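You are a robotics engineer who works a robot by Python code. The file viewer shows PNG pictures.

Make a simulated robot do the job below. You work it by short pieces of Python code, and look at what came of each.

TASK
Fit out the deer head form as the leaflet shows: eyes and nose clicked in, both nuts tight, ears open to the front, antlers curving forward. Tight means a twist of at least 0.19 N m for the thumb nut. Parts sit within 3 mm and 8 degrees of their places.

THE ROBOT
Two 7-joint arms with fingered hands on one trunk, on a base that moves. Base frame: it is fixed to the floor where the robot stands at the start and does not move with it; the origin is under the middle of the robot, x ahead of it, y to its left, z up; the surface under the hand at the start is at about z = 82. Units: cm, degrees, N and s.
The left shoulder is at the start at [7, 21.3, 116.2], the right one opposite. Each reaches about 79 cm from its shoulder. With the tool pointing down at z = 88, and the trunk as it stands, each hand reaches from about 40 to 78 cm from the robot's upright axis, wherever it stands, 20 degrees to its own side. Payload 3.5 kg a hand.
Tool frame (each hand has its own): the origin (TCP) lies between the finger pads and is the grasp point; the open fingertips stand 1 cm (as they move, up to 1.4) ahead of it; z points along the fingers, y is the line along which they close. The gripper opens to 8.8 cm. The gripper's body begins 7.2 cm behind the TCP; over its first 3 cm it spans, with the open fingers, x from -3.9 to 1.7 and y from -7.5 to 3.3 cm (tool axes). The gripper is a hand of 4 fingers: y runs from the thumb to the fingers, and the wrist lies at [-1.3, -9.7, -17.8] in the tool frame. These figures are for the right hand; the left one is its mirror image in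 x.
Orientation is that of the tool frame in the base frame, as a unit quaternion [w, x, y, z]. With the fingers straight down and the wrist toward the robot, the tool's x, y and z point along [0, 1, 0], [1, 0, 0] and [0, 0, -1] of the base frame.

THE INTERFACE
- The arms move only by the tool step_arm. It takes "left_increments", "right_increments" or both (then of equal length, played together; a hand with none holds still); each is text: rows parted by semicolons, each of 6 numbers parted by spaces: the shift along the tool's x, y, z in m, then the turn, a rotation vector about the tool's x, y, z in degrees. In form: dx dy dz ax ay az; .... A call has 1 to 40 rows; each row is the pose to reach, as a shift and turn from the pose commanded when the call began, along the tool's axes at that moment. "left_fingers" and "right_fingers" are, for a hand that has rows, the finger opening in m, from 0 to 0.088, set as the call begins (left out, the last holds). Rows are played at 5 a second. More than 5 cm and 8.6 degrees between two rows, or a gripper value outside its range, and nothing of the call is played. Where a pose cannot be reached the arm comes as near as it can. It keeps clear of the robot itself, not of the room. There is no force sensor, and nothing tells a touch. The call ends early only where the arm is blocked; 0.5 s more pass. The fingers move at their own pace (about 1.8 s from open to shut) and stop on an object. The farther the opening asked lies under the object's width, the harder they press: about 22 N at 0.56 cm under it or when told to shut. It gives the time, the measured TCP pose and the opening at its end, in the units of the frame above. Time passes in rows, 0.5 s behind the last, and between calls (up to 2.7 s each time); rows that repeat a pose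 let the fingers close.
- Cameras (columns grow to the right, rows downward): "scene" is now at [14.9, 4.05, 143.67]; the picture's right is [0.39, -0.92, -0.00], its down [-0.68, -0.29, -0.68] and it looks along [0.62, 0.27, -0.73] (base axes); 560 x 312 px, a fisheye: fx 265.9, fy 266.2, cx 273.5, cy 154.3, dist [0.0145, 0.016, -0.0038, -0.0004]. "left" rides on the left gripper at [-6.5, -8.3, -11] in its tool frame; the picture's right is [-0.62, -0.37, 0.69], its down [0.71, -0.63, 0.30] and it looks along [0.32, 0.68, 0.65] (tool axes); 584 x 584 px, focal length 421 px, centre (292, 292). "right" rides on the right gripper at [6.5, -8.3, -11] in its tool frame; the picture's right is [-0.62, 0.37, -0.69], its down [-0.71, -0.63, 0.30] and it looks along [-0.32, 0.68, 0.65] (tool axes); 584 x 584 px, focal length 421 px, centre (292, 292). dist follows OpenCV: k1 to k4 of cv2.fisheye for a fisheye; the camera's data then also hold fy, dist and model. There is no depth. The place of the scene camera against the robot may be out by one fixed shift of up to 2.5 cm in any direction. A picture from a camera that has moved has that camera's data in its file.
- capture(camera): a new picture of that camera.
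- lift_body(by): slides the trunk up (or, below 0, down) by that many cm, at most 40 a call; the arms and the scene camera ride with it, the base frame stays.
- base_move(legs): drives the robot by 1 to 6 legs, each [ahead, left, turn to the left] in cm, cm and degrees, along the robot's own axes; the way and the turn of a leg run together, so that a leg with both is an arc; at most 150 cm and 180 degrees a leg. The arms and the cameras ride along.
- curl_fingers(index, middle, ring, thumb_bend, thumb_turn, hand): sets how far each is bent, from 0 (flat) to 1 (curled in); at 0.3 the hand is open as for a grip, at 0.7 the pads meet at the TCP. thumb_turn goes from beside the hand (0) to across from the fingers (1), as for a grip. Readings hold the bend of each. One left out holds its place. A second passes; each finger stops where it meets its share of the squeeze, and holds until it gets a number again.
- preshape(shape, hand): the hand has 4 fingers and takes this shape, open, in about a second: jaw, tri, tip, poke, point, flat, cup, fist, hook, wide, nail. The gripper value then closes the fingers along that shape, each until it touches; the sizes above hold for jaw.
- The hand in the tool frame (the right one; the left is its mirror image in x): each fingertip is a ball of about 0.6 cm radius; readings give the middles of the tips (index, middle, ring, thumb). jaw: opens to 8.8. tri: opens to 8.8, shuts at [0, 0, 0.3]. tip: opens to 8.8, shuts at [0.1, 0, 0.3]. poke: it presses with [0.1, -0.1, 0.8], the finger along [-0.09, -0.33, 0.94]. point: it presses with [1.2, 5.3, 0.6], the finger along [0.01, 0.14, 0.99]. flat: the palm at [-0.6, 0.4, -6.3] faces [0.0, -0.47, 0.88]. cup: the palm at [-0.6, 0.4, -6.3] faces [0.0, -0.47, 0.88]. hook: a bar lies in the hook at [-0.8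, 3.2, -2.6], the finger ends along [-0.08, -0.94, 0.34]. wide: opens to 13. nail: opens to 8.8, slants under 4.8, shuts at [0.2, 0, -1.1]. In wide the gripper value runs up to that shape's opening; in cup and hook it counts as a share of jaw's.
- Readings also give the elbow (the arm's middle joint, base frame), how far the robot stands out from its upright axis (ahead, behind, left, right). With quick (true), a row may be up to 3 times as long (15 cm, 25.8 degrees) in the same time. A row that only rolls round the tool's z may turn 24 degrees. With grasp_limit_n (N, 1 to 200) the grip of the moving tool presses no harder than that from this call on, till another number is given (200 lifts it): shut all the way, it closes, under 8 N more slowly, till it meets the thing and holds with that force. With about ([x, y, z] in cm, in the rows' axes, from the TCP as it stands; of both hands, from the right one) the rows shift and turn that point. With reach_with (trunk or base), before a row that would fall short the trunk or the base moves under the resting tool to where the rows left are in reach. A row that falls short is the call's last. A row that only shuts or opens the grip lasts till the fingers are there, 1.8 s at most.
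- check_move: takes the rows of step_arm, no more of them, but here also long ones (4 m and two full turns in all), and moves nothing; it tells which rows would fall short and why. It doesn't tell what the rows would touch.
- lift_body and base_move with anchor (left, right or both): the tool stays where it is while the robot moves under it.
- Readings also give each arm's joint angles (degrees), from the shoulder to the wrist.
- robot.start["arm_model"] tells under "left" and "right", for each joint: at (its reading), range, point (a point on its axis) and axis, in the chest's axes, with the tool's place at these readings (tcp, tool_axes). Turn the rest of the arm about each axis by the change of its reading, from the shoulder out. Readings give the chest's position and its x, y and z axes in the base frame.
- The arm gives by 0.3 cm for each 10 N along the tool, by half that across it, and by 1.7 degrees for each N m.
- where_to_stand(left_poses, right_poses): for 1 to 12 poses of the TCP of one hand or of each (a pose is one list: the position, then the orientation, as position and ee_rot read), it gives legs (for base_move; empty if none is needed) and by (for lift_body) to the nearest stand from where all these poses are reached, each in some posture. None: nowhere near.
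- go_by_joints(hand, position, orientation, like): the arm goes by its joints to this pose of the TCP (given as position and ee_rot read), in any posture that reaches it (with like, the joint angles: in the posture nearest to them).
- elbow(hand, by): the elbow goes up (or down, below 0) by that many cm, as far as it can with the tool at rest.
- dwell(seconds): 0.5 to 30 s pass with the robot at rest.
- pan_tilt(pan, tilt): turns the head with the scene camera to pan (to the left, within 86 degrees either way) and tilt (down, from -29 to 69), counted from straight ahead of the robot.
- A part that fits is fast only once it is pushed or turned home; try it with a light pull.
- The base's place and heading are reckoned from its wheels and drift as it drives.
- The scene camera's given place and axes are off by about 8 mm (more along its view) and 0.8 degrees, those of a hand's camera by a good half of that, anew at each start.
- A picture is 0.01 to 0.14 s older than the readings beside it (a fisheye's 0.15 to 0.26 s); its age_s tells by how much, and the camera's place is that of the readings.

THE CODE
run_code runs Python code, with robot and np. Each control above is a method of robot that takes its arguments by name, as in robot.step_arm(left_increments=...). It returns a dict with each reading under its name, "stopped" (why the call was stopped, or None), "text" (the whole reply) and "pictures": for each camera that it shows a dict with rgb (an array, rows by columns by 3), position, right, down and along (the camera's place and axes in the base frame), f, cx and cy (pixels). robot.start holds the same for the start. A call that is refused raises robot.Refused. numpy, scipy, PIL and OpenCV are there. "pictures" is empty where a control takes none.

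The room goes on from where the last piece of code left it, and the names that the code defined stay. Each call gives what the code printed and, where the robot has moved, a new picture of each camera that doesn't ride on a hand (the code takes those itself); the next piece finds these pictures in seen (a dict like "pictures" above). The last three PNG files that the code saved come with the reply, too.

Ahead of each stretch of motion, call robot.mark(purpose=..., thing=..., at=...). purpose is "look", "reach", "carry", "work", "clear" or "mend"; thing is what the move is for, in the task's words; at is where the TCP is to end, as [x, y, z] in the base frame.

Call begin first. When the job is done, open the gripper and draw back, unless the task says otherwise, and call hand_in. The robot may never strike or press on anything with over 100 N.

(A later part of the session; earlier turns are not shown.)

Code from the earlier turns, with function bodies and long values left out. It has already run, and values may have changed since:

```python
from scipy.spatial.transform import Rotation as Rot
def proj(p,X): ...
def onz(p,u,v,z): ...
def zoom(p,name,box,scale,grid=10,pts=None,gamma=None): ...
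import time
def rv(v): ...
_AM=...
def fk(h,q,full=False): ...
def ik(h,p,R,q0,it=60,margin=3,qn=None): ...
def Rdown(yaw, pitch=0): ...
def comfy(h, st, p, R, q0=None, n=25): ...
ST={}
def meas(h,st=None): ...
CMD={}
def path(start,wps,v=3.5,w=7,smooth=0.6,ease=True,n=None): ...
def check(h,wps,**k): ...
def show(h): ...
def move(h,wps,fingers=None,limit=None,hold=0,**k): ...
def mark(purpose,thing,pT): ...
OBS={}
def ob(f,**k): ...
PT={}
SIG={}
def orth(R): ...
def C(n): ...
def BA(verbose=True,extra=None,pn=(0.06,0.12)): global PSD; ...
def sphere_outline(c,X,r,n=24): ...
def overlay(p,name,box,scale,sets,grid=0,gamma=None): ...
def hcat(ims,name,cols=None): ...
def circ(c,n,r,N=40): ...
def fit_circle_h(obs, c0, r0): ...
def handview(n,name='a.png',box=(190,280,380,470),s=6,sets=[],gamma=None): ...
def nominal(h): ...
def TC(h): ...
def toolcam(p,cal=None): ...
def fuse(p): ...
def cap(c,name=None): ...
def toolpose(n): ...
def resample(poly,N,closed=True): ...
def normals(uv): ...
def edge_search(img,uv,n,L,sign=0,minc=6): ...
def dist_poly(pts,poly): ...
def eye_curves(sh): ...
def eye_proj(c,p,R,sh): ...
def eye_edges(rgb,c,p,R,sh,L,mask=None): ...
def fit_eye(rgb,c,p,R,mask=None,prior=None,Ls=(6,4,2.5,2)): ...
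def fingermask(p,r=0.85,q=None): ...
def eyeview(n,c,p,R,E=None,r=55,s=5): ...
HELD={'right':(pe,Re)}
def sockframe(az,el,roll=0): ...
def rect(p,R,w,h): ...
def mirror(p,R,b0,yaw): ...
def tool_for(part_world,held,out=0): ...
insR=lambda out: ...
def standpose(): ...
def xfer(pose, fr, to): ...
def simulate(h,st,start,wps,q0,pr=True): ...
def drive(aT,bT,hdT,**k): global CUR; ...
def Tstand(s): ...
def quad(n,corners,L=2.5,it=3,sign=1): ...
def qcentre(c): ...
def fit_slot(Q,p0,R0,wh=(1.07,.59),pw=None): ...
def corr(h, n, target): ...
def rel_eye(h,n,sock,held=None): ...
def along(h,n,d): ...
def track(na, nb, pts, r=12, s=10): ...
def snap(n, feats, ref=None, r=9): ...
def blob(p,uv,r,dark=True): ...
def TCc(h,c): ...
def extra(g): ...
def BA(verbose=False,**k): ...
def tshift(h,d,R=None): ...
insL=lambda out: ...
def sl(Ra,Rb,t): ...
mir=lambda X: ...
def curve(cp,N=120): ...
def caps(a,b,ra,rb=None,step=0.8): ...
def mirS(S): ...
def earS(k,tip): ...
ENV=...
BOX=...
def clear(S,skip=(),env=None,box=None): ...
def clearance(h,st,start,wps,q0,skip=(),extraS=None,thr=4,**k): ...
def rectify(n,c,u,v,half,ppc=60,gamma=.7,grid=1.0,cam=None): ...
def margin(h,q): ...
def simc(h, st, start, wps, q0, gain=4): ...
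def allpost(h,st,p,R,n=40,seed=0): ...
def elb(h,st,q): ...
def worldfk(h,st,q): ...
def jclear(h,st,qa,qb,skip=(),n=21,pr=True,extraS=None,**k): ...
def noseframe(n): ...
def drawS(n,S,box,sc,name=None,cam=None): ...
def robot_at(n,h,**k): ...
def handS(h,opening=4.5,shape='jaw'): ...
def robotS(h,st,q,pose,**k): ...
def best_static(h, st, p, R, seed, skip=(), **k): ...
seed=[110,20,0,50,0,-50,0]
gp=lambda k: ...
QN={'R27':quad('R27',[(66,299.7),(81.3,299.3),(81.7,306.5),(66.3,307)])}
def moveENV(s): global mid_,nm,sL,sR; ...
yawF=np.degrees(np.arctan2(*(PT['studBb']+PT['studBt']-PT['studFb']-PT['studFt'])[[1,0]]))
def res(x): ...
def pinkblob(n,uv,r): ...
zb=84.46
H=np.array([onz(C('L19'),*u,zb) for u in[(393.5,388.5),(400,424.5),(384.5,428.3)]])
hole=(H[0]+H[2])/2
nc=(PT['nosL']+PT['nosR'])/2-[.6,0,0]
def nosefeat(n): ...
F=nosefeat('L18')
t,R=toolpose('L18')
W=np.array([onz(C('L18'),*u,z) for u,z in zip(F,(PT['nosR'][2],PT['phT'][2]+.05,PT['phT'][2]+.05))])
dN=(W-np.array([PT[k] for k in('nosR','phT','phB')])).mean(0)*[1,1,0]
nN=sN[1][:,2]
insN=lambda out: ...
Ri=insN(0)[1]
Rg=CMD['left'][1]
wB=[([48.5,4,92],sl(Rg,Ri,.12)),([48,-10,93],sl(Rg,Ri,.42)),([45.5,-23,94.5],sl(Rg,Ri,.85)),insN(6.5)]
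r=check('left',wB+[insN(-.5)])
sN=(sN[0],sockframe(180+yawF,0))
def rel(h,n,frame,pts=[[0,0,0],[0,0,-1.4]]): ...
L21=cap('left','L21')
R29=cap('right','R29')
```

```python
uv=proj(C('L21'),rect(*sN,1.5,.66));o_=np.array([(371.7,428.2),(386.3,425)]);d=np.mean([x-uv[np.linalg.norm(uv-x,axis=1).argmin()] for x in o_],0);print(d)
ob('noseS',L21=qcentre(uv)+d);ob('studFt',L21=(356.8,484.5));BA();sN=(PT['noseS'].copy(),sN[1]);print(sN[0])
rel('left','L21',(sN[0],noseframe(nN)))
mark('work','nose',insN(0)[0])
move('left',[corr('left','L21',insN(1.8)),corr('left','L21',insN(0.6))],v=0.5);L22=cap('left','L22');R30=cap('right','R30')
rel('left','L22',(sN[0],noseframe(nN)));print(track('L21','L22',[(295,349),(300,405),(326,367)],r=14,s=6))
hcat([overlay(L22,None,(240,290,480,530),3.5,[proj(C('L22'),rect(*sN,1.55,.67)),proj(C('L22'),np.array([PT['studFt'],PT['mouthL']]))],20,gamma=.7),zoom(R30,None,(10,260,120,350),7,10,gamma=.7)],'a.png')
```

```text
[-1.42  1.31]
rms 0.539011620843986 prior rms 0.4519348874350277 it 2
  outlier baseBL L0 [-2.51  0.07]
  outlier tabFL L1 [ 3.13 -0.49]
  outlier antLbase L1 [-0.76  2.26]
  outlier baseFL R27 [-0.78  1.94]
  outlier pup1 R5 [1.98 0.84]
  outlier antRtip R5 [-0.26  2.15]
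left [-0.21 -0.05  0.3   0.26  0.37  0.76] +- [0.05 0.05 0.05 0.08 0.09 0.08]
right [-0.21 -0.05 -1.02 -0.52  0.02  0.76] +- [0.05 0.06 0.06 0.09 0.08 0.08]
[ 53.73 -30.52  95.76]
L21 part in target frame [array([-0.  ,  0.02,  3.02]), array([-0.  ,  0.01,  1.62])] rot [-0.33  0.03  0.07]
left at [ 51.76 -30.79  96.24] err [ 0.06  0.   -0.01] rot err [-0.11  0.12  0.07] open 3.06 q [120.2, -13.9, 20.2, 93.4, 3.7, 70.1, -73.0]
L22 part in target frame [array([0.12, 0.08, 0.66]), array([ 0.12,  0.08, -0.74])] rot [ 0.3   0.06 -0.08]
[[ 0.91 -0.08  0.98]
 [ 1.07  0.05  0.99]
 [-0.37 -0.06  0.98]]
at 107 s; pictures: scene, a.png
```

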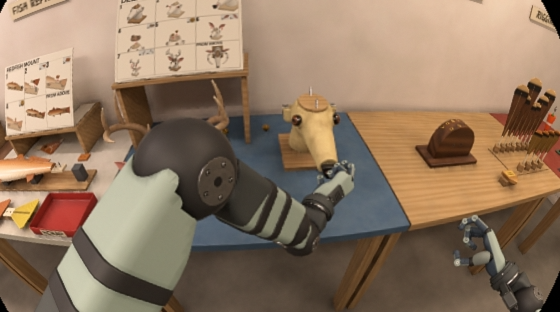

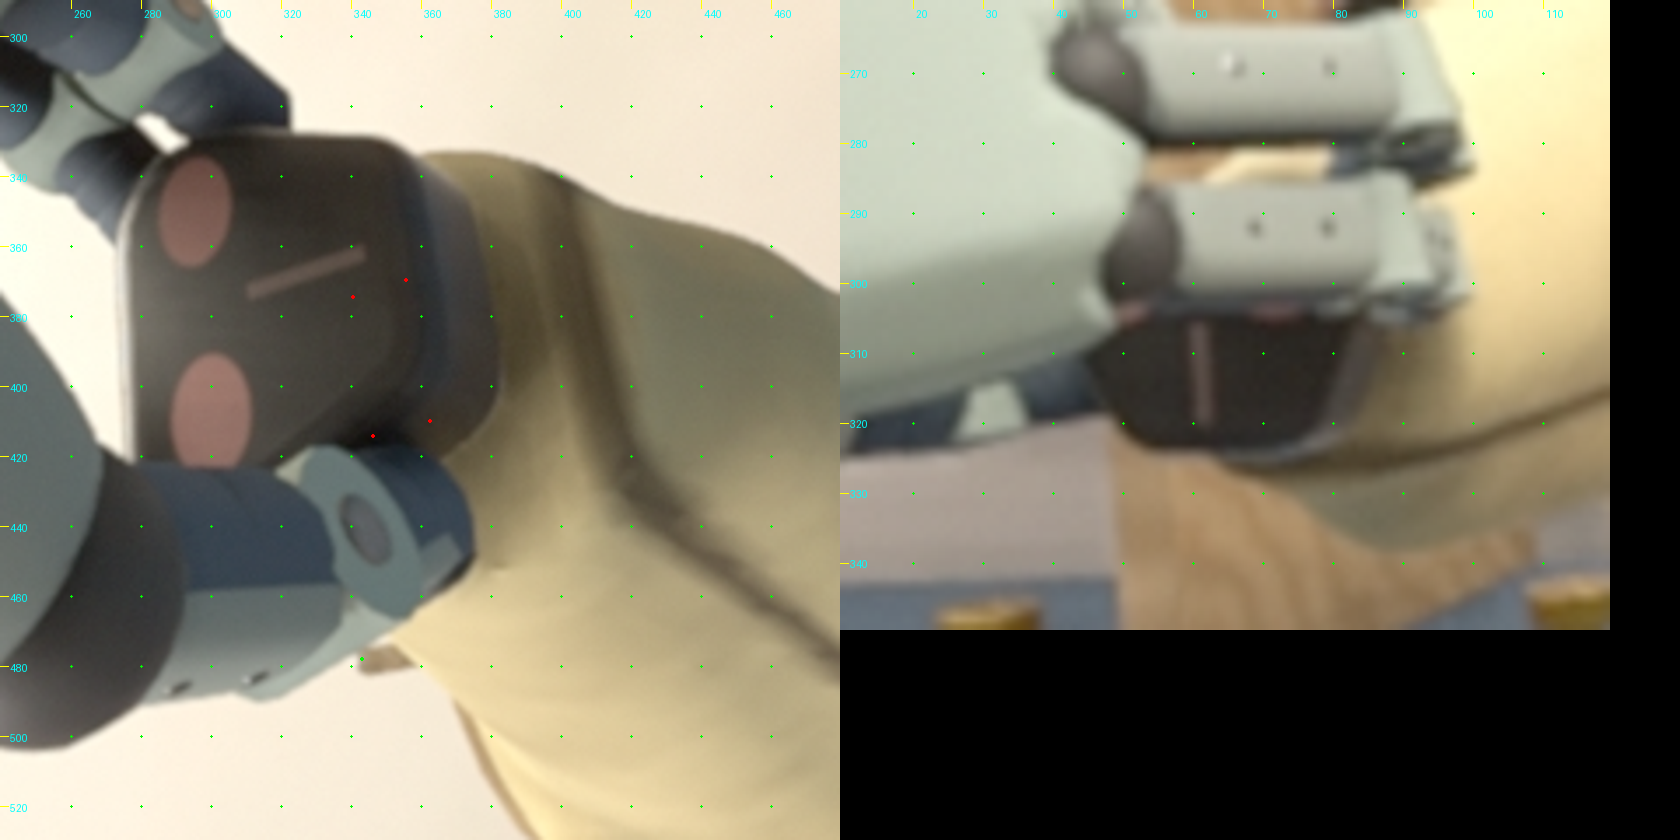

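```python
move('left',[(CMD['left'][0]-nN*1.2+[0,0,-.04],CMD['left'][1])],v=0.25,fingers=0,limit=20,hold=1);L23=cap('left','L23');R31=cap('right','R31')
rel('left','L23',(sN[0],noseframe(nN)));print(track('L22','L23',[(295,349),(300,405),(326,367)],r=14,s=8));print('form in right cam',track('R30','R31',[(130,222),(198,378),(170,258),(135,310)],r=10,s=4))
hcat([overlay(L23,None,(240,290,480,530),3.5,[proj(C('L23'),np.array([PT['studFt'],PT['mouthL']]))],20,gamma=.7),zoom(R31,None,(10,260,120,350),7,10,gamma=.7)],'a.png')
```

```text
left at [ 52.63 -30.93  96.23] err [-0.27 -0.14  0.02] rot err [-0.01  0.15 -0.05] open 2.89 q [119.6, -13.8, 18.8, 91.4, 1.1, 68.6, -74.4]
L23 part in target frame [array([ 0.1 , -0.06, -0.2 ]), array([ 0.1 , -0.06, -1.6 ])] rot [ 0.18  0.09 -0.1 ]
[[-0.25  0.83  0.99]
 [-0.3   1.93  0.99]
 [-0.26  1.93  0.98]]
form in right cam [[ 0.28  0.21  0.96]
 [-0.18  0.55  0.99]
 [ 0.07  0.44  0.97]
 [ 0.85  0.08  0.99]]
at 108 s; pictures: scene, a.png
```

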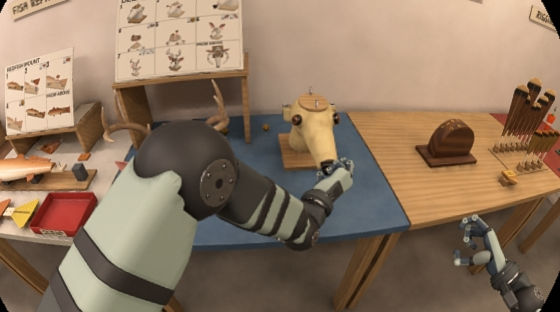

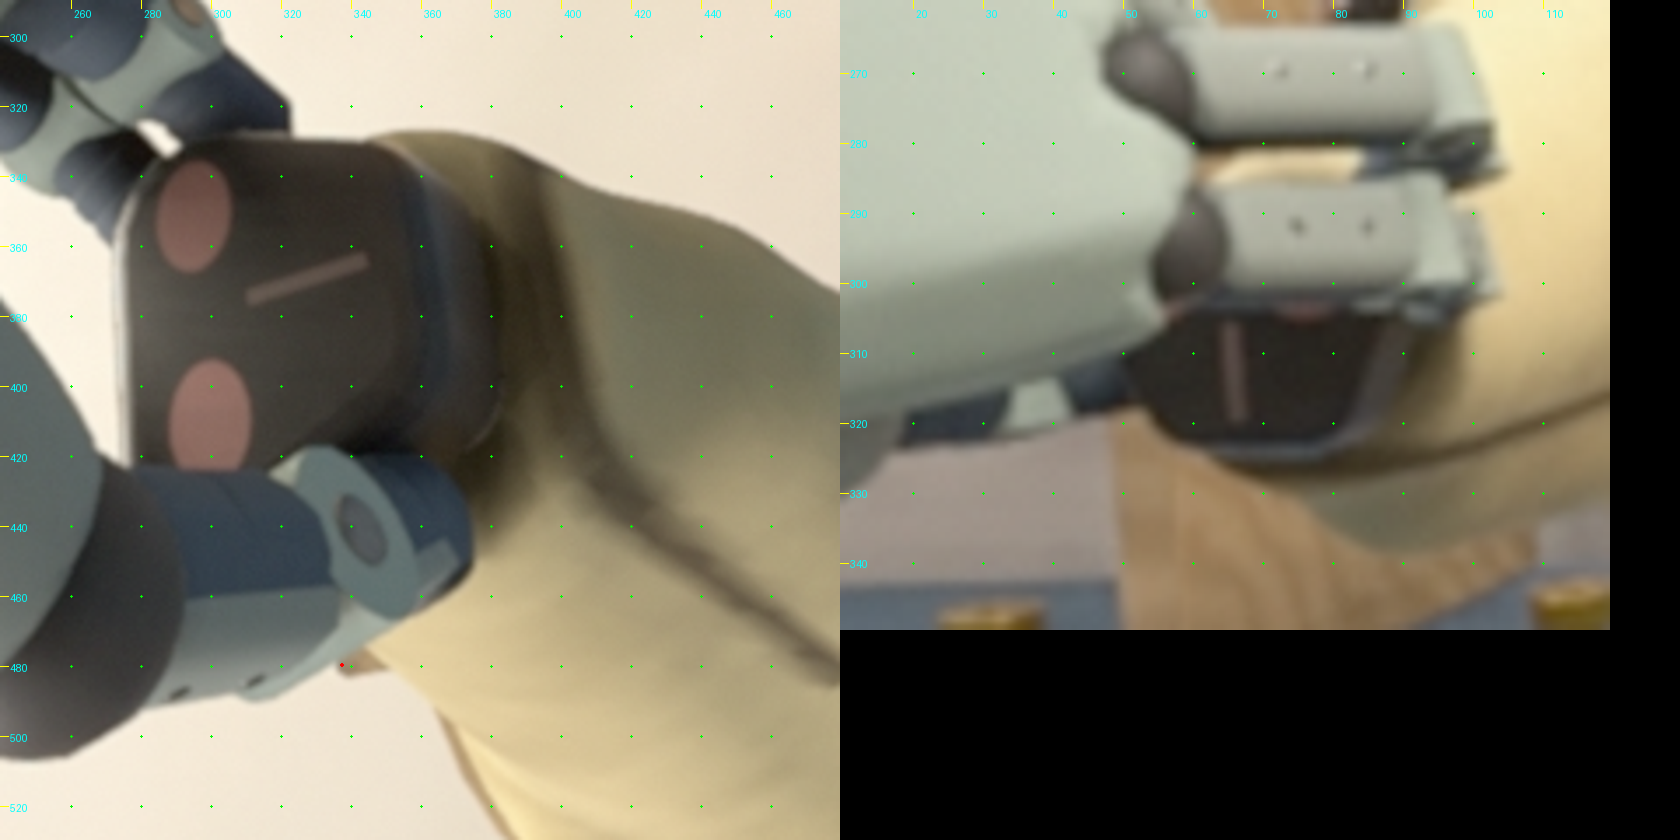

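```python
move('left',[along('left',nN,0.3)],v=0.3,fingers=0,limit=4,hold=2)
move('left',[along('left',nN,0.55)],v=0.2);L24=cap('left','L24');R32=cap('right','R32')
rel('left','L24',(sN[0],noseframe(nN)));print('nose in left cam',track('L23','L24',[(295,350),(300,405),(326,369)],r=14,s=14));print('right cam',track('R31','R32',[(130,222),(135,310),(66,316),(60,322),(75,292)],r=6,s=6))
hcat([zoom(L24,None,(240,290,480,530),3.5,20,gamma=.7),zoom(R32,None,(10,260,120,350),7,10,gamma=.7)],'a.png')
```

```text
left at [ 52.59 -30.92  96.22] err [-0.01 -0.13  0.01] rot err [ 0.05 -0.    0.06] open 3.31 q [119.7, -13.7, 19.1, 91.8, 1.3, 69.0, -74.4]
left at [ 52.42 -30.77  96.2 ] err [ 0.37  0.02 -0.01] rot err [-0.11  0.03  0.07] open 3.36 q [120.1, -13.5, 19.6, 92.7, 1.8, 69.6, -74.5]
L24 part in target frame [array([0.1 , 0.08, 0.04]), array([ 0.1 ,  0.08, -1.36])] rot [ 0.26  0.01 -0.03]
nose in left cam [[ 3.88  0.69  0.99]
 [ 4.18 -0.03  0.99]
 [ 4.86 -0.04  0.99]]
right cam [[-0.62 -1.33  0.94]
 [-0.31 -1.01  0.99]
 [-1.09 -1.18  0.98]
 [-1.2  -0.72  0.99]
 [-3.22 -0.83  0.96]]
at 111 s; pictures: scene, a.png
```

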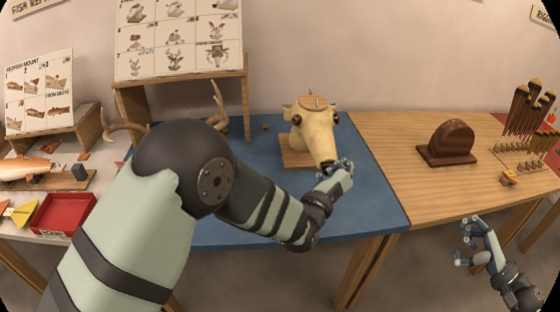

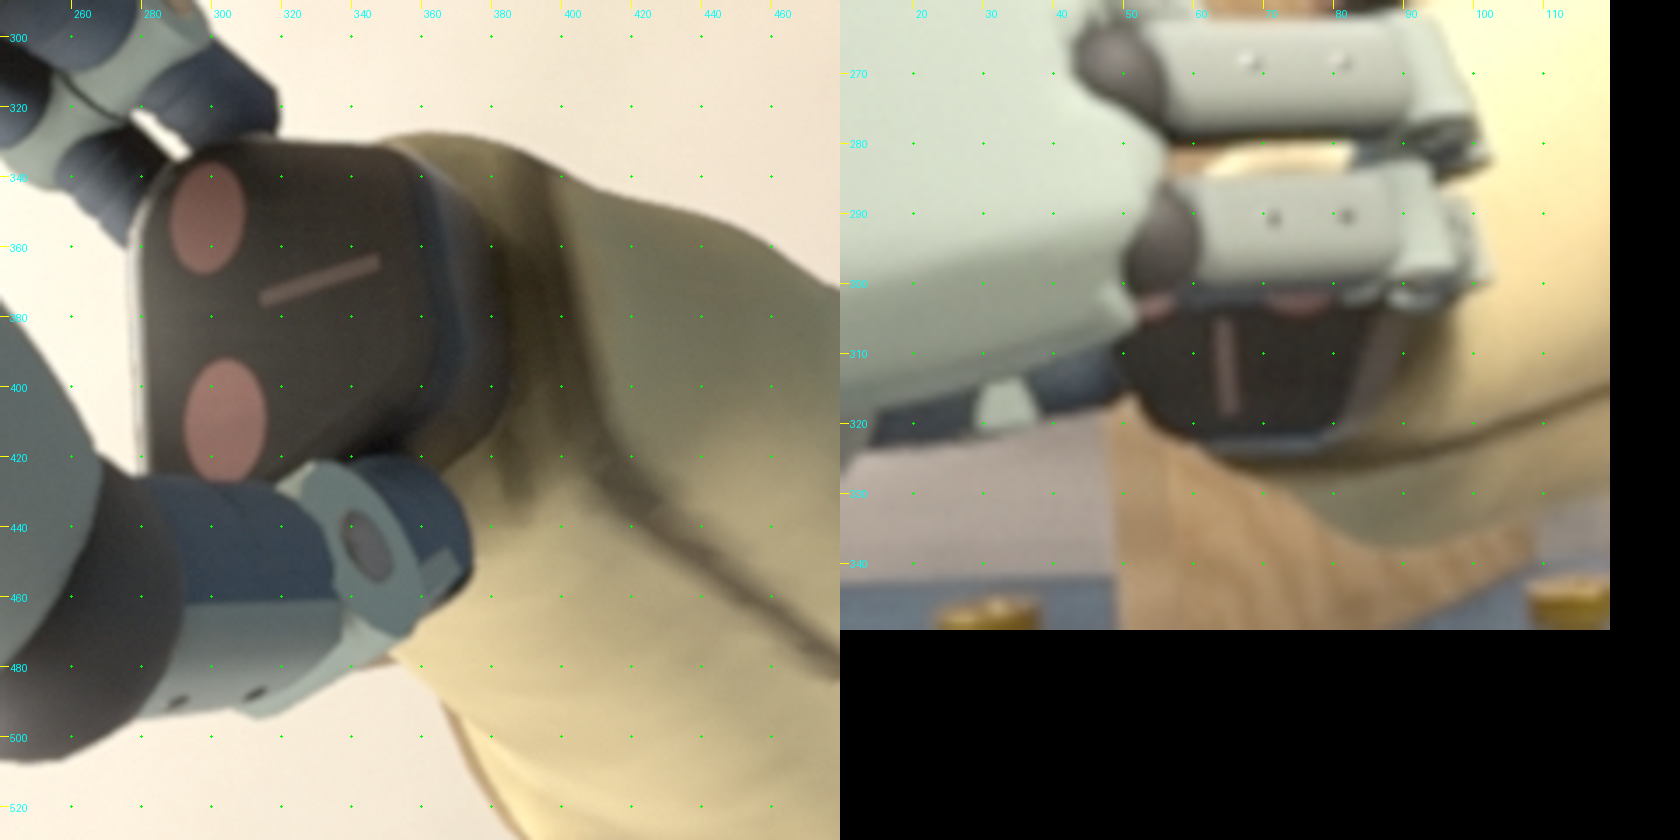

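```python
for k in('skHF','skHB','pedL','pedR','nut1','nut2','shelfRt','legRFL','antRbrow','antLbrow','studFb','studBb'):print(k,PT[k])
print(BOX['shelf'],BOX['legR'],BOX['table'])
gp=lambda k,z=84.7:np.r_[PT[k][:2],z]
t0=time.time()
for nm_,h,p,R,sts in[('pedR6/10','left',gp('pedR'),Rdown(6,10),[(14,-8,-25,104),(17,-8,-25,104),(17,-8,-25,98)]),('pedR6/16','left',gp('pedR'),Rdown(6,16),[(14,-8,-25,104),(17,-8,-25,100)]),
   ('pedL25/12','left',gp('pedL'),Rdown(25,12),[(17,-12,-30,104),(17,-12,-30,98)]),
   ('nut-60','left',gp('nut1',82.5),Rdown(-60),[(17,-8,-25,104),(17,-8,-25,98),(17,-2,-25,100)]),('nut-40','left',gp('nut1',82.5),Rdown(-40),[(17,-8,-25,104),(17,-8,-25,98),(17,-2,-25,100)]),('nut-50/8','left',gp('nut1',82.5),Rdown(-50,8),[(17,-8,-25,100)])]:
    for s_ in sts: print(nm_,s_,best_static(h,s_,p,R,seed,skip=('table',)))
```

```text
skHF [92.   17.57 83.37]
skHB [99.91 18.51 83.36]
pedL [95.51 21.58 85.61]
pedR [96.43 14.51 85.5 ]
nut1 [91.56 -2.46 83.66]
nut2 [ 92.54 -17.84  83.81]
shelfRt [ 83.19 -12.41 108.9 ]
legRFL [ 84.25 -10.27  82.23]
antRbrow [75.06  5.09 97.78]
antLbrow [75.12 18.93 97.74]
studFb [ 70.21 -30.54 102.77]
studBb [ 78.19 -30.5  102.85]
(array([ 82.85, -12.41, 107.35]), array([104.45,  35.99, 109.05])) (array([ 84.22, -11.7 ,  82.05]), array([104.72, -10.1 , 108.05])) (array([  41.71, -199.11,   70.01]), array([104.71, 200.89,  82.01]))
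pedR6/10 (14, -8, -25, 104) (0.2, (2.0, ('wrist', 'shelf'), 52, array([117.,  30., -11.,  54.,   2., -12.,  -3.])))
pedR6/10 (17, -8, -25, 104) (0.1, (1.4, ('wrist', 'shelf'), 45, array([125.,  29., -13.,  68.,   3.,  -5.,  -4.])))
pedR6/10 (17, -8, -25, 98) (-1.8, (2.0, ('wrist', 'shelf'), 38, array([132.,  27., -16.,  68.,   4., -12.,  -5.])))
pedR6/16 (14, -8, -25, 104) (-1.3, (3.6, ('hand', 'wall'), 50, array([120.,  35.,  -0.,  61.,   9.,  -0., -14.])))
pedR6/16 (17, -8, -25, 100) (-2.1, (3.5, ('wrist', 'shelf'), 38, array([132.,  28., -15.,  74.,   3.,   1.,  -5.])))
pedL25/12 (17, -12, -30, 104) (-0.5, (2.0, ('wrist', 'shelf'), 43, array([127.,  34., -33.,  70.,   2.,  -3.,  13.])))
pedL25/12 (17, -12, -30, 98) (-2.5, (2.5, ('wrist', 'shelf'), 36, array([134.,  31., -36.,  70.,   2.,  -9.,  11.])))
nut-60 (17, -8, -25, 104) (-1.2, (0.6, ('hand', 'antR'), 42, array([109.,  29.,   0.,  44., -31., -41., -39.])))
nut-60 (17, -8, -25, 98) (-0.8, (0.6, ('hand', 'antR'), 44, array([117.,  29.,  -0.,  46., -30., -46., -38.])))
nut-60 (17, -2, -25, 100) (-0.9, (0.6, ('hand', 'antR'), 41, array([112.,  23.,   2.,  43., -28., -43., -34.])))
nut-40 (17, -8, -25, 104) (-2.5, (0.8, ('hand', 'antR'), 47, array([119.,  24.,  -6.,  62., -19., -24., -28.])))
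nut-40 (17, -8, -25, 98) (-1.9, (0.8, ('hand', 'antR'), 44, array([126.,  23.,  -7.,  63., -18., -30., -27.])))
nut-40 (17, -2, -25, 100) (-1.9, (0.8, ('hand', 'antR'), 40, array([121.,  17.,  -3.,  60., -15., -27., -22.])))
nut-50/8 (17, -8, -25, 100) (-1.2, (-0.5, ('hand', 'antR'), 47, array([123.,  29.,  -5.,  63., -28., -25., -37.])))
at 111 s; pictures: none, as the robot has not moved
```

```python
res_=[]
for yaw in range(-100,31,10):
    for pitch in(-8,0,8):
        for lean in(-15,0,15):
            R=Rdown(yaw,pitch)@rv([0,-lean,0]);p=gp('nut1',83.0);H=np.vstack([handS('left',4),[[1.26,-9.7,-17.8,3.4]]]);H[:,:3]=H[:,:3]@R.T+p
            cl=clear(H,('table',));k=min(cl,key=cl.get)
            if cl[k]>1.5:
                bs=[(best_static('left',s_,p,R,seed,skip=('table',),opening=4),s_) for s_ in[(17,-8,-25,100),(20,-4,-25,100)]]
                bs=[(b[1],s_) for b,s_ in bs if b]
                if bs: b=max(bs,key=lambda x:x[0][0]);res_.append((b[0][0],yaw,pitch,lean,round(cl[k],1),k,b))
for x in sorted(res_,key=lambda x:-x[0])[:14]:print(x)
```

```text
(3.0, -100, 8, -15, np.float64(3.1), 'legR', ((3.0, ('fore', 'shelf'), 30, array([ 102.,   37.,   41.,   32.,    2.,  -70., -110.])), (17, -8, -25, 100)))
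(3.0, -70, 0, 15, np.float64(3.1), 'legR', ((3.0, ('fore', 'shelf'), 21, array([ 99.,  29.,  32.,  23., -12., -75., -52.])), (20, -4, -25, 100)))
(2.9, -60, 8, 15, np.float64(3.2), 'antR', ((2.9, ('fore', 'antL'), 25, array([ 99.,  37.,  40.,  27.,  -3., -67., -60.])), (17, -8, -25, 100)))
(2.8, -90, 8, -15, np.float64(3.0), 'antR', ((2.8, ('upper', 'antL'), 46, array([111.,  41.,  27.,  48., -13., -54., -91.])), (17, -8, -25, 100)))
(2.8, -80, 8, 0, np.float64(3.2), 'legR', ((2.8, ('fore', 'antR'), 25, array([100.,  35.,  37.,  27.,  -5., -70., -80.])), (17, -8, -25, 100)))
(2.7, -90, 0, 0, np.float64(2.7), 'legR', ((2.7, ('hand', 'legR'), 20, array([ 99.,  28.,  25.,  22., -32., -74., -57.])), (20, -4, -25, 100)))
(2.7, -50, 0, 15, np.float64(2.7), 'antR', ((2.7, ('hand', 'antR'), 29, array([105.,  34.,  17.,  31., -27., -59., -27.])), (17, -8, -25, 100)))
(2.6, -100, 0, -15, np.float64(2.6), 'legR', ((2.6, ('hand', 'legR'), 27, array([103.,  33.,  22.,  29., -28., -68., -83.])), (17, -8, -25, 100)))
(2.6, -10, 0, 15, np.float64(3.1), 'antR', ((2.6, ('wrist', 'shelf'), 41, array([129.,  26.,  -1.,  72.,  -4., -18.,  -4.])), (17, -8, -25, 100)))
(2.5, -90, 0, -15, np.float64(2.5), 'antR', ((2.5, ('hand', 'antR'), 34, array([109.,  31.,   2.,  36., -45., -51., -60.])), (17, -8, -25, 100)))
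(2.5, -60, -8, 15, np.float64(2.9), 'shelf', ((2.5, ('fore', 'antR'), 16, array([ 98.,  26.,  20.,  18., -32., -73., -22.])), (20, -4, -25, 100)))
(2.3, -60, 0, 15, np.float64(3.4), 'legR', ((2.3, ('fore', 'shelf'), 36, array([108.,  31.,  15.,  38., -30., -58., -30.])), (20, -4, -25, 100)))
(2.3, 0, 0, 15, np.float64(2.3), 'antR', ((2.3, ('wrist', 'antR'), 41, array([129.,  29.,  10.,  75.,  13., -13.,  -4.])), (17, -8, -25, 100)))
(2.2, -50, -8, 15, np.float64(2.9), 'shelf', ((2.2, ('fore', 'shelf'), 18, array([101.,  26.,   2.,  20., -52., -59.,   5.])), (20, -4, -25, 100)))
at 111 s; pictures: none, as the robot has not moved
```

```python
def yawrange(h,st,p,seed=[140,30,0,90,0,-20,0],lean=0,m=6):
    Rc=rv([0,0,st[2]]);pc=Rc.T@(np.array(p)-[st[0],st[1],st[3]]);y0=st[2]+(-30 if h=='left' else 30)
    b=comfy(h,st,p,Rdown(y0)@rv([0,-lean,0]),q0=seed,n=10)
    if not b: return None
    out=[]
    for sg in(-1,1):
        q=b[1].copy();y=y0
        while abs(y-y0)<200:
            q2,e=ik(h,pc,Rc.T@Rdown(y+sg*8)@rv([0,-lean,0]),q,margin=m)
            if e>.03: break
            q=q2;y+=sg*8
        out.append(y)
    return out
for s2 in[(18,-18,-30),(18,-14,-30),(18,-10,-35),(18,-12,-42)]:
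    print(s2)
    for z in(100,106):
        s_=(*s2,z)
        for nm_,p,R in[('pedR',gp('pedR',84.9),Rdown(12,13)),('nut',gp('nut1',83),Rdown(-10)@rv([0,-15,0])),('nutb',gp('nut1',83),Rdown(-15,4)@rv([0,-22,0]))]:
            print('  ',z,nm_,best_static('left',s_,p,R,seed,skip=('table',),opening=4))
    for z in(114,124):print('  ',z,[yawrange('left',(*s2,z),np.r_[PT[k][:2],105.3]) for k in('studFb','studBb')])
```

```text
(18, -18, -30)
   100 pedR (-2.4, (2.4, ('wrist', 'shelf'), 29, array([141.,  42., -28.,  72.,   2.,  -4., -11.])))
   100 nut (-3.6, (2.6, ('wrist', 'antR'), 28, array([142.,  42., -16.,  79.,  -8., -20., -16.])))
   100 nutb (-1.0, (1.5, ('hand', 'antR'), 28, array([142.,  49., -14.,  76., -15., -23., -21.])))
   106 pedR (-3.3, (1.9, ('wrist', 'shelf'), 39, array([131.,  45., -24.,  71.,  -1.,   2., -10.])))
   106 nut (-2.9, (2.2, ('wrist', 'shelf'), 38, array([132.,  44., -13.,  77., -11., -14., -17.])))
   106 nutb (-1.6, (1.5, ('hand', 'antR'), 40, array([130.,  52., -10.,  73., -19., -18., -22.])))
   114 [[-196, 52], [-148, 44]]
   124 [[-260, 60], [-156, 52]]
(18, -14, -30)
   100 pedR (-1.8, (2.2, ('wrist', 'shelf'), 30, array([140.,  37., -25.,  76.,   4.,  -2.,  -7.])))
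   100 nut (-2.8, (2.5, ('wrist', 'shelf'), 30, array([140.,  38., -13.,  80.,  -6., -17., -12.])))
   100 nutb (-0.8, (1.5, ('hand', 'antR'), 31, array([139.,  45., -11.,  78., -14., -19., -18.])))
   106 pedR (-2.8, (1.7, ('wrist', 'shelf'), 39, array([131.,  40., -22.,  75.,   2.,   4.,  -6.])))
   106 nut (-2.6, (2.0, ('wrist', 'shelf'), 40, array([130.,  40., -10.,  79.,  -9., -11., -13.])))
   106 nutb (-1.1, (1.5, ('hand', 'antR'), 41, array([129.,  47.,  -8.,  76., -18., -14., -19.])))
   114 [[-180, 36], [-140, 36]]
   124 [[-260, 44], [-140, 44]]
(18, -10, -35)
   100 pedR (-2.3, (1.9, ('wrist', 'shelf'), 25, array([145.,  37., -29.,  82.,   7.,   1.,  -6.])))
   100 nut (-2.8, (2.2, ('wrist', 'shelf'), 26, array([144.,  39., -16.,  85.,  -4., -14., -11.])))
   100 nutb (-3.3, (1.5, ('hand', 'antR'), 25, array([145.,  46., -16.,  84., -11., -15., -17.])))
   106 pedR (-3.3, (1.3, ('wrist', 'shelf'), 34, array([136.,  41., -26.,  81.,   5.,   8.,  -4.])))
   106 nut (-2.4, (1.7, ('wrist', 'shelf'), 35, array([135.,  41., -13.,  84.,  -7.,  -8., -12.])))
   106 nutb (-1.3, (1.5, ('hand', 'antR'), 36, array([134.,  49., -12.,  81., -16., -10., -18.])))
   114 [[-177, 31], [-137, 31]]
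   124 [[-209, 39], [-145, 39]]
(18, -12, -42)
   100 pedR (-4.3, (1.9, ('wrist', 'shelf'), 21, array([149.,  39., -49.,  84.,  -5.,   2.,  -2.])))
   100 nut (-3.3, (2.2, ('wrist', 'shelf'), 19, array([151.,  40., -37.,  88., -16., -13.,  -9.])))
   100 nutb (-2.5, (1.5, ('hand', 'antR'), 15, array([155.,  48., -38.,  86., -23., -15., -15.])))
   106 pedR (-3.9, (1.3, ('wrist', 'shelf'), 22, array([148.,  50., -39.,  82.,   2.,   8., -10.])))
   106 nut (-2.2, (1.7, ('wrist', 'shelf'), 22, array([148.,  50., -28.,  87.,  -8.,  -8., -18.])))
   106 nutb (-2.0, (1.5, ('hand', 'antR'), 19, array([151.,  58., -29.,  84., -16., -12., -24.])))
   114 [[-216, 56], [-160, 56]]
   124 [[-264, 80], [-168, 72]]
at 111 s; pictures: none, as the robot has not moved
```

```python
from scipy.spatial import cKDTree
def thin(S,k=2): return S[::k]
def make_sdf(skip=(),env=None):
    env=env or ENV;E=np.vstack([v for k,v in env.items() if k not in skip]);tr=cKDTree(E[:,:3]);B=[(np.array(lo),np.array(hi)) for k,(lo,hi) in BOX.items() if k not in skip];lo=np.array([b[0] for b in B]);hi=np.array([b[1] for b in B])
    def f(S):
        d,i=tr.query(S[:,:3],k=6);a=(d-E[i,3]).min(1)
        q=np.maximum(lo[None]-S[:,None,:3],S[:,None,:3]-hi[None]);b=(np.linalg.norm(np.maximum(q,0),axis=2)+np.minimum(q.max(2),0)).min(1)
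        return np.minimum(a,b)-S[:,3]
    return f
def bodyS(h,st,q,H):
    p,R,pts,axs=fk(h,q,True);Rc=rv([0,0,st[2]]);o=np.array([st[0],st[1],st[3]]);p,R,pts=Rc@p+o,Rc@R,pts@Rc.T+o
    t=np.linspace(0,1,5)[:,None];u=np.linspace(0,1,10)[1:,None];w=np.linspace(0,1,6)[1:,None]
    return np.vstack([np.c_[H[:,:3]@R.T+p,H[:,3]],np.c_[pts[5]+t*(pts[4]-pts[5]),np.full(5,3.4)],np.c_[pts[4]+u*(pts[3]-pts[4]),3.5+1.4*u],np.c_[pts[3]+w*(pts[1]-pts[3]),np.full(5,5.2)]]),p,R
def optpath(h,st,Q0,H,sdf,ends,d0=3.2,tab=None,it=40,wn=.6):
    # Q0: initial joint path; ends: {knot: (p,R,wp,wr)}
    n=len(Q0);rng=_AM[h]['rng']
    def knot(k,q):
        S,p,R=bodyS(h,st,q,H);r=[np.maximum(d0-sdf(S),0)**2*.35,np.maximum(22-np.minimum(q-rng[:,0],rng[:,1]-q),0)*.1]
        if tab: r.append(np.maximum(tab[k]-(S[:,2]-S[:,3]),0)*2)
        if k in ends: e=ends[k];r+=[(p-e[0])*e[2],Rot.from_matrix(R@e[1].T).as_rotvec()*57*e[3]]
        return np.concatenate(r),np.r_[p,R[:,1]*12,R[:,2]*12]
    Q=np.array(Q0,float);lam=1e-3;prev=None
    for _ in range(it):
        Hs=np.zeros((7*n,7*n));g=np.zeros(7*n);cost=0;X=[];JX=[]
        for k in range(n):
            r,x=knot(k,Q[k]);D=[knot(k,Q[k]+.05*np.eye(7)[j]) for j in range(7)];J=np.array([(d[0]-r)/.05 for d in D]).T
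            X.append(x);JX.append(np.array([(d[1]-x)/.05 for d in D]).T);s=slice(7*k,7*k+7);Hs[s,s]+=J.T@J;g[s]+=J.T@r;cost+=r@r
        def addres(r,blocks):
            nonlocal cost;J=np.zeros((len(r),7*n))
            for k,b in blocks: J[:,7*k:7*k+7]+=b
            Hs[:]+=J.T@J;g[:]+=J.T@r;cost+=r@r
        for k in range(n-1):
            addres(.5*(X[k+1]-X[k]),[(k+1,.5*JX[k+1]),(k,-.5*JX[k])]);N=np.linalg.svd(JX[k])[2][-1:]*wn;addres(N@(Q[k+1]-Q[k]),[(k+1,N),(k,-N)])
            if k: addres(1.2*(X[k+1]-2*X[k]+X[k-1]),[(k+1,1.2*JX[k+1]),(k,-2.4*JX[k]),(k-1,1.2*JX[k-1])])
        if prev is not None and cost>prev[0]: Q,Hs,g,cost=prev[1].copy(),prev[2],prev[3],prev[0];lam*=5
        else: lam=max(lam/2,2e-3)
        prev=(cost,Q.copy(),Hs,g);dq=-np.linalg.solve(Hs+lam*np.eye(7*n),g);dq*=min(1,5/np.abs(dq).max());Q=Q+dq.reshape(n,7)
    return prev[1]
def ypl(R):
    # yaw, pitch, lean of a tool frame
    y=R[:,1];yaw=np.degrees(np.arctan2(y[1],y[0]));pitch=np.degrees(np.arcsin(y[2]));M=Rdown(yaw,pitch).T@R;return np.array([yaw,pitch,-np.degrees(np.arctan2(M[0,2],M[2,2]))])
def report(h,st,Q,H):
    for q in Q:
        S,p,R=bodyS(h,st,q,H);cl=clear(S,('table',));k=min(cl,key=cl.get);print(p.round(1),ypl(R).round(),k,round(cl[k],1),'low',round((S[:,2]-S[:,3]).min(),1),q.round())
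def ikw(h,st,p,R,q0): Rc=rv([0,0,st[2]]);return ik(h,Rc.T@(np.array(p,float)-[st[0],st[1],st[3]]),Rc.T@R,q0)[0]
stC=(17,-16,-30,101)
pc=(PT['skHF']+PT['skHB'])/2;yawP=np.degrees(np.arctan2(*(PT['skHB']-PT['skHF'])[[1,0]]));print(yawP)
def plateS(c,R):
    t=np.linspace(0,2*np.pi,30,endpoint=False);S=[np.c_[5.1*np.cos(t),4.65*np.sin(t),np.full(30,-.55),np.full(30,.6)],np.c_[2.8*np.cos(t[::3]),2.6*np.sin(t[::3]),np.full(10,-.55),np.full(10,.6)],[[0,3.55,1,1.65],[0,-3.55,1,1.65]]]
    S=np.vstack(S);S[:,:3]=S[:,:3]@R.T+c;return S
def intool(S,pose): return np.c_[(S[:,:3]-pose[0])@pose[1],S[:,3]]
sdf=make_sdf(('table',))
out={}
for ped,yaw in(('pedR',12),('pedL',28)):
    G=(gp(ped,85.0),Rdown(yaw,12));qg=ikw('left',stC,*G,[141,42,-28,72,2,-4,-11]);Hh=thin(handS('left',3.2));Hp=np.vstack([Hh,intool(plateS(pc,rv([0,0,yawP])),G)])
    db=0 if ped=='pedR' else 7
    wps=[(G[0]+[0,0,1.2],G[1]),([92,11.5+db*.8,89],Rdown(yaw,25)),([86,10+db*.8,94],Rdown(yaw,38)),([78,9+db,99],Rdown(yaw,40)),([70,7+db,106],Rdown(yaw,35))]
    Q0=[];q=qg
    for p,R in [wps[0]]+path(wps[0],wps[1:],n=15,ease=False): q=ikw('left',stC,p,R,q);Q0.append(q)
    t0=time.time();Q=optpath('left',stC,Q0,Hp,sdf,{0:(*wps[0],8,3),15:(*wps[-1],np.array([1,.1,.1]),.01)},tab=[82.9]*16);out[ped]=(G,Q,Hp);print(ped,time.time()-t0);report('left',stC,Q,Hp)
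```

```text
6.779762766850606
pedR 6.1038079261779785
[96.4 14.5 86.1] [12. 12.  0.] shelf 1.0 low 83.3 [125.  26. -50.  68. -23.  -3.  19.]
[94.3 13.7 86.8] [10. 13. -0.] shelf 2.0 low 83.9 [129.  23. -53.  77. -25.   3.  16.]
[92.5 13.  87.8] [ 8. 13. -1.] shelf 2.5 low 84.9 [132.  20. -55.  83. -27.   5.  13.]
[90.8 12.2 88.8] [ 6. 12. -2.] antR 2.5 low 86.0 [134.  17. -57.  88. -30.   4.  10.]
[89.2 11.4 89.9] [ 4. 11. -4.] antR 2.3 low 87.0 [136.  14. -59.  92. -31.   3.   7.]
[87.5 10.6 90.9] [ 1.  9. -6.] antR 2.2 low 88.0 [138.  10. -60.  95. -33.   2.   4.]
[85.9 10.  91.9] [-3.  7. -9.] antR 2.4 low 88.8 [139.   7. -62.  98. -35.   0.   0.]
[84.3  9.5 92.8] [ -7.   5. -12.] shelf 2.7 low 89.7 [141.   4. -64. 101. -37.  -2.  -5.]
[82.8  9.1 93.8] [-11.   3. -14.] shelf 2.7 low 90.6 [142.   2. -66. 103. -40.  -4. -10.]
[81.3  8.8 94.8] [-15.   0. -16.] shelf 2.6 low 91.5 [144.   0. -68. 104. -43.  -7. -15.]
[79.8  8.7 96. ] [-19.  -2. -18.] shelf 2.4 low 92.5 [145.  -1. -70. 105. -45. -11. -19.]
[78.3  8.7 97.2] [-23.  -5. -18.] antL 2.4 low 93.5 [147.  -2. -71. 105. -48. -16. -23.]
[76.7  8.9 98.3] [-26.  -8. -19.] antL 2.2 low 94.5 [149.  -3. -73. 105. -50. -20. -27.]
[74.9  9.3 99.3] [-28. -11. -18.] antR 2.3 low 95.4 [150.  -4. -75. 105. -52. -25. -30.]
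[ 72.9   9.7 100.1] [-31. -13. -17.] antR 2.5 low 95.8 [152.  -5. -77. 106. -55. -29. -32.]
[ 70.8  10.  100.9] [-33. -15. -16.] antL 2.8 low 95.8 [154.  -6. -79. 108. -56. -32. -35.]
pedL 6.293642044067383
[95.5 21.6 86.1] [28. 12.  0.] shelf 1.2 low 83.4 [130.  35. -40.  65.  -1.  -9.  14.]
[93.9 21.  86.8] [28. 15. -0.] shelf 2.2 low 83.7 [135.  31. -41.  75.   0.  -2.  15.]
[92.4 20.4 87.7] [29. 17. -1.] shelf 3.0 low 84.3 [138.  28. -42.  82.   2.   2.  15.]
[91.  19.8 88.6] [30. 18. -1.] shelf 3.7 low 85.1 [140.  25. -43.  88.   4.   6.  16.]
[89.7 19.2 89.6] [30. 20. -2.] antL 3.7 low 85.9 [142.  21. -43.  93.   7.   8.  18.]
[88.3 18.6 90.7] [31. 21. -3.] antL 3.7 low 86.7 [144.  18. -44.  97.   9.   9.  19.]
[87.  18.  91.8] [32. 22. -5.] antR 3.6 low 87.7 [145.  15. -44. 101.  11.   9.  21.]
[85.7 17.4 92.9] [33. 22. -6.] antR 3.2 low 88.6 [147.  12. -43. 104.  14.   9.  22.]
[84.3 16.8 94.1] [34. 23. -7.] antR 2.9 low 89.6 [148.   8. -43. 107.  16.   8.  24.]
[82.9 16.3 95.3] [35. 23. -8.] antL 2.8 low 90.7 [149.   5. -43. 110.  18.   6.  25.]
[81.5 15.8 96.5] [ 36.  24. -10.] antR 2.7 low 91.8 [151.   1. -42. 112.  20.   4.  26.]
[79.9 15.4 97.9] [ 37.  24. -12.] shelf 2.4 low 93.0 [152.  -2. -42. 114.  22.   1.  27.]
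[78.2 15.  99.3] [ 39.  24. -14.] antL 2.3 low 94.2 [154.  -6. -42. 116.  24.  -2.  27.]
[ 76.2  14.8 100.7] [ 41.  24. -16.] antL 1.9 low 95.3 [155. -10. -42. 118.  26.  -6.  27.]
[ 73.9  14.9 101.9] [ 43.  25. -19.] antL 2.2 low 95.8 [156. -13. -42. 120.  28. -10.  27.]
[ 71.3  15.  102.8] [ 45.  25. -22.] antL 2.6 low 95.8 [157. -17. -42. 122.  30. -14.  27.]
at 111 s; pictures: none, as the robot has not moved
```

```python
import inspect
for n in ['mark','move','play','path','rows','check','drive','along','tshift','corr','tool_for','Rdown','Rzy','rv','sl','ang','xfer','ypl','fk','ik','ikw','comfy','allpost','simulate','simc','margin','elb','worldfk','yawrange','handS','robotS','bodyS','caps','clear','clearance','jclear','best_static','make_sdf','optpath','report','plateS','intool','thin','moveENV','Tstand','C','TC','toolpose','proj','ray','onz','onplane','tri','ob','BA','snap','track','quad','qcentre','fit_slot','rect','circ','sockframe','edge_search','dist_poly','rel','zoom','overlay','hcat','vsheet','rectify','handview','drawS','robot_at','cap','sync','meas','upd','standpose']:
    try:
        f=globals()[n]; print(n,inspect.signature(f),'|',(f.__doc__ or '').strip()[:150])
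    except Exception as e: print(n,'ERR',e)
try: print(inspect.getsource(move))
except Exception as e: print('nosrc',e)
print(standpose(),CMD['left'][0],meas('left')[0])
print({k:(np.round(v[0],1),np.round(v[1],1)) if len(v)==2 else v for k,v in BOX.items()})
```

```text
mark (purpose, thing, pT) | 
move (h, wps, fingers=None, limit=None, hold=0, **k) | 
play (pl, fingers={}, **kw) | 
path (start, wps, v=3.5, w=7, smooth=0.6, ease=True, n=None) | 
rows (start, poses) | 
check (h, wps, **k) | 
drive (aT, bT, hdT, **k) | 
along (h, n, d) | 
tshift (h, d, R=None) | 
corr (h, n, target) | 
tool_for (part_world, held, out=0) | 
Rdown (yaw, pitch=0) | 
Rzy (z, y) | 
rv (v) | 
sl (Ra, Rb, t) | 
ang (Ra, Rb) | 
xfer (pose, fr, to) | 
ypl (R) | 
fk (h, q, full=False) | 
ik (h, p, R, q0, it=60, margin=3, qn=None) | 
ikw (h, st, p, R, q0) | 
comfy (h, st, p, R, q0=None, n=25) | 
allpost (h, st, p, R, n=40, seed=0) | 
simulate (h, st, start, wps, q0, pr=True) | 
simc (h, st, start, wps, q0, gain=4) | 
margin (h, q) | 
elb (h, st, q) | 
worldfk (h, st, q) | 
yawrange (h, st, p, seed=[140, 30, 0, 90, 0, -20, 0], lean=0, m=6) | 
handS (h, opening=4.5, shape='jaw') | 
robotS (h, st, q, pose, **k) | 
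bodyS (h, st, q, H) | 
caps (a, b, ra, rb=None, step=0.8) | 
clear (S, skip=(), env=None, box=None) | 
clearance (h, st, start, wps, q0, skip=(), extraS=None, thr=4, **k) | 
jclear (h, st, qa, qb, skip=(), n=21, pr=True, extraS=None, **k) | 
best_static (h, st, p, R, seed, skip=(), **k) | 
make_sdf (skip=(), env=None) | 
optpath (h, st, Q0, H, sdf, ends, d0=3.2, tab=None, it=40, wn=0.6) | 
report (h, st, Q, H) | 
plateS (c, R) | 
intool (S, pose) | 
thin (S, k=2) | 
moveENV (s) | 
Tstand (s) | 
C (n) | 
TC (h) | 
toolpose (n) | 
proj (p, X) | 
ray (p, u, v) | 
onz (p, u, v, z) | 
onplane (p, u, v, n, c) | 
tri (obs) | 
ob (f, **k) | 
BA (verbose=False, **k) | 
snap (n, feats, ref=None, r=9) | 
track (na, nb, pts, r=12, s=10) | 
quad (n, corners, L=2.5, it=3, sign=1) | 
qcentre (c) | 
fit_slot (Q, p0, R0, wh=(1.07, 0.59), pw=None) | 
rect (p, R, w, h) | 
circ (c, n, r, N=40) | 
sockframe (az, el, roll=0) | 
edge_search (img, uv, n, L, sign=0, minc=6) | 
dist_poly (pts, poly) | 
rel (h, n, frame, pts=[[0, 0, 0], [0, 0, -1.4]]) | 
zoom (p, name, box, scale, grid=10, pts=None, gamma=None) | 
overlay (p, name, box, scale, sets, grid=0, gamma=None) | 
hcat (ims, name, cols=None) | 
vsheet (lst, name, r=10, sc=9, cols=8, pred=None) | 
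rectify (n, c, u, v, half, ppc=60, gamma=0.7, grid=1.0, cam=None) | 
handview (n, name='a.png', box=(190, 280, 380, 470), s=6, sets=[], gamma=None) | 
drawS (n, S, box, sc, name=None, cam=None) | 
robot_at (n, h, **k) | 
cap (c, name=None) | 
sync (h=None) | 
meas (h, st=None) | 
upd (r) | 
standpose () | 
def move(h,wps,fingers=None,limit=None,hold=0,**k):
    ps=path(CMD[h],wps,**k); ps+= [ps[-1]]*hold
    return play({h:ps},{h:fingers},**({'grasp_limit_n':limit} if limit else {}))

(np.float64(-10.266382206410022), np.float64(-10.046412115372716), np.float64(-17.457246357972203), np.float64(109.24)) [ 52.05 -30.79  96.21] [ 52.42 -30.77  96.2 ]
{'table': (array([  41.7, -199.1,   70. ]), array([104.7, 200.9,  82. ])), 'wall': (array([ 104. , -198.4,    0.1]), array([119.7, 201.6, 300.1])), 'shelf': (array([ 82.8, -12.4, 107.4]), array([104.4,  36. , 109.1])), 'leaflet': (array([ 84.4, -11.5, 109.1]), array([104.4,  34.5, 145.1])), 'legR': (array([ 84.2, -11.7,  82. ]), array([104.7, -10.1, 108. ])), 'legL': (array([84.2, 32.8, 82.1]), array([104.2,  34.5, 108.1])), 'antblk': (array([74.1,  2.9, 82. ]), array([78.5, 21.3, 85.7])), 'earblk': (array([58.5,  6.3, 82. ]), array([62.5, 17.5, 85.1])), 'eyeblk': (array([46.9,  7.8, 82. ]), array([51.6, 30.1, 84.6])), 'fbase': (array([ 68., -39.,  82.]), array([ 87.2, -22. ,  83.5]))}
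at 111 s; pictures: none, as the robot has not moved
```

```python
s=cap('scene','S14'); zoom(s,'a.png',(0,0,560,312),2.5,grid=0)
r_=cap('right','R33'); zoom(r_,'b.png',(0,0,584,584),1.5,grid=0)
l_=cap('left','L25'); zoom(l_,'c.png',(0,0,584,584),1.5,grid=0)
print({h:_AM[h]['rng'].tolist() for h in _AM})
print(ST.keys())
print([ (k,ST[k]) for k in ST if 'stand' in k or 'out' in k or 'extent' in k])
```

```text
{'left': [[-66.0, 170.0], [-23.0, 147.0], [-147.0, 147.0], [2.0, 144.0], [-84.0, 84.0], [-115.0, 115.0], [-172.0, 172.0]], 'right': [[-66.0, 170.0], [-23.0, 147.0], [-147.0, 147.0], [2.0, 144.0], [-84.0, 84.0], [-115.0, 115.0], [-172.0, 172.0]]}
dict_keys(['stopped', 'time', 'left_position', 'left_ee_rot', 'left_opening', 'left_shape', 'left_bend', 'left_fingertips', 'left_joint angles', 'left_elbow', 'right_position', 'right_ee_rot', 'right_opening', 'right_shape', 'right_bend', 'right_fingertips', 'right_joint angles', 'right_elbow', 'trunk travel left (down, up)', 'robot x, y, heading', 'stands out', 'chest position', 'chest axes', 'head pan, tilt', 'arm_model', 'taken', "right joints allow a turn about the tool's z of", "left joints allow a turn about the tool's z of"])
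[('stands out', [68.2, 26.5, 27.5, 57.2]), ("right joints allow a turn about the tool's z of", [270.0, -80.0]), ("left joints allow a turn about the tool's z of", [10.0, -280.0])]
at 111 s; pictures: a.png, b.png, c.png
```

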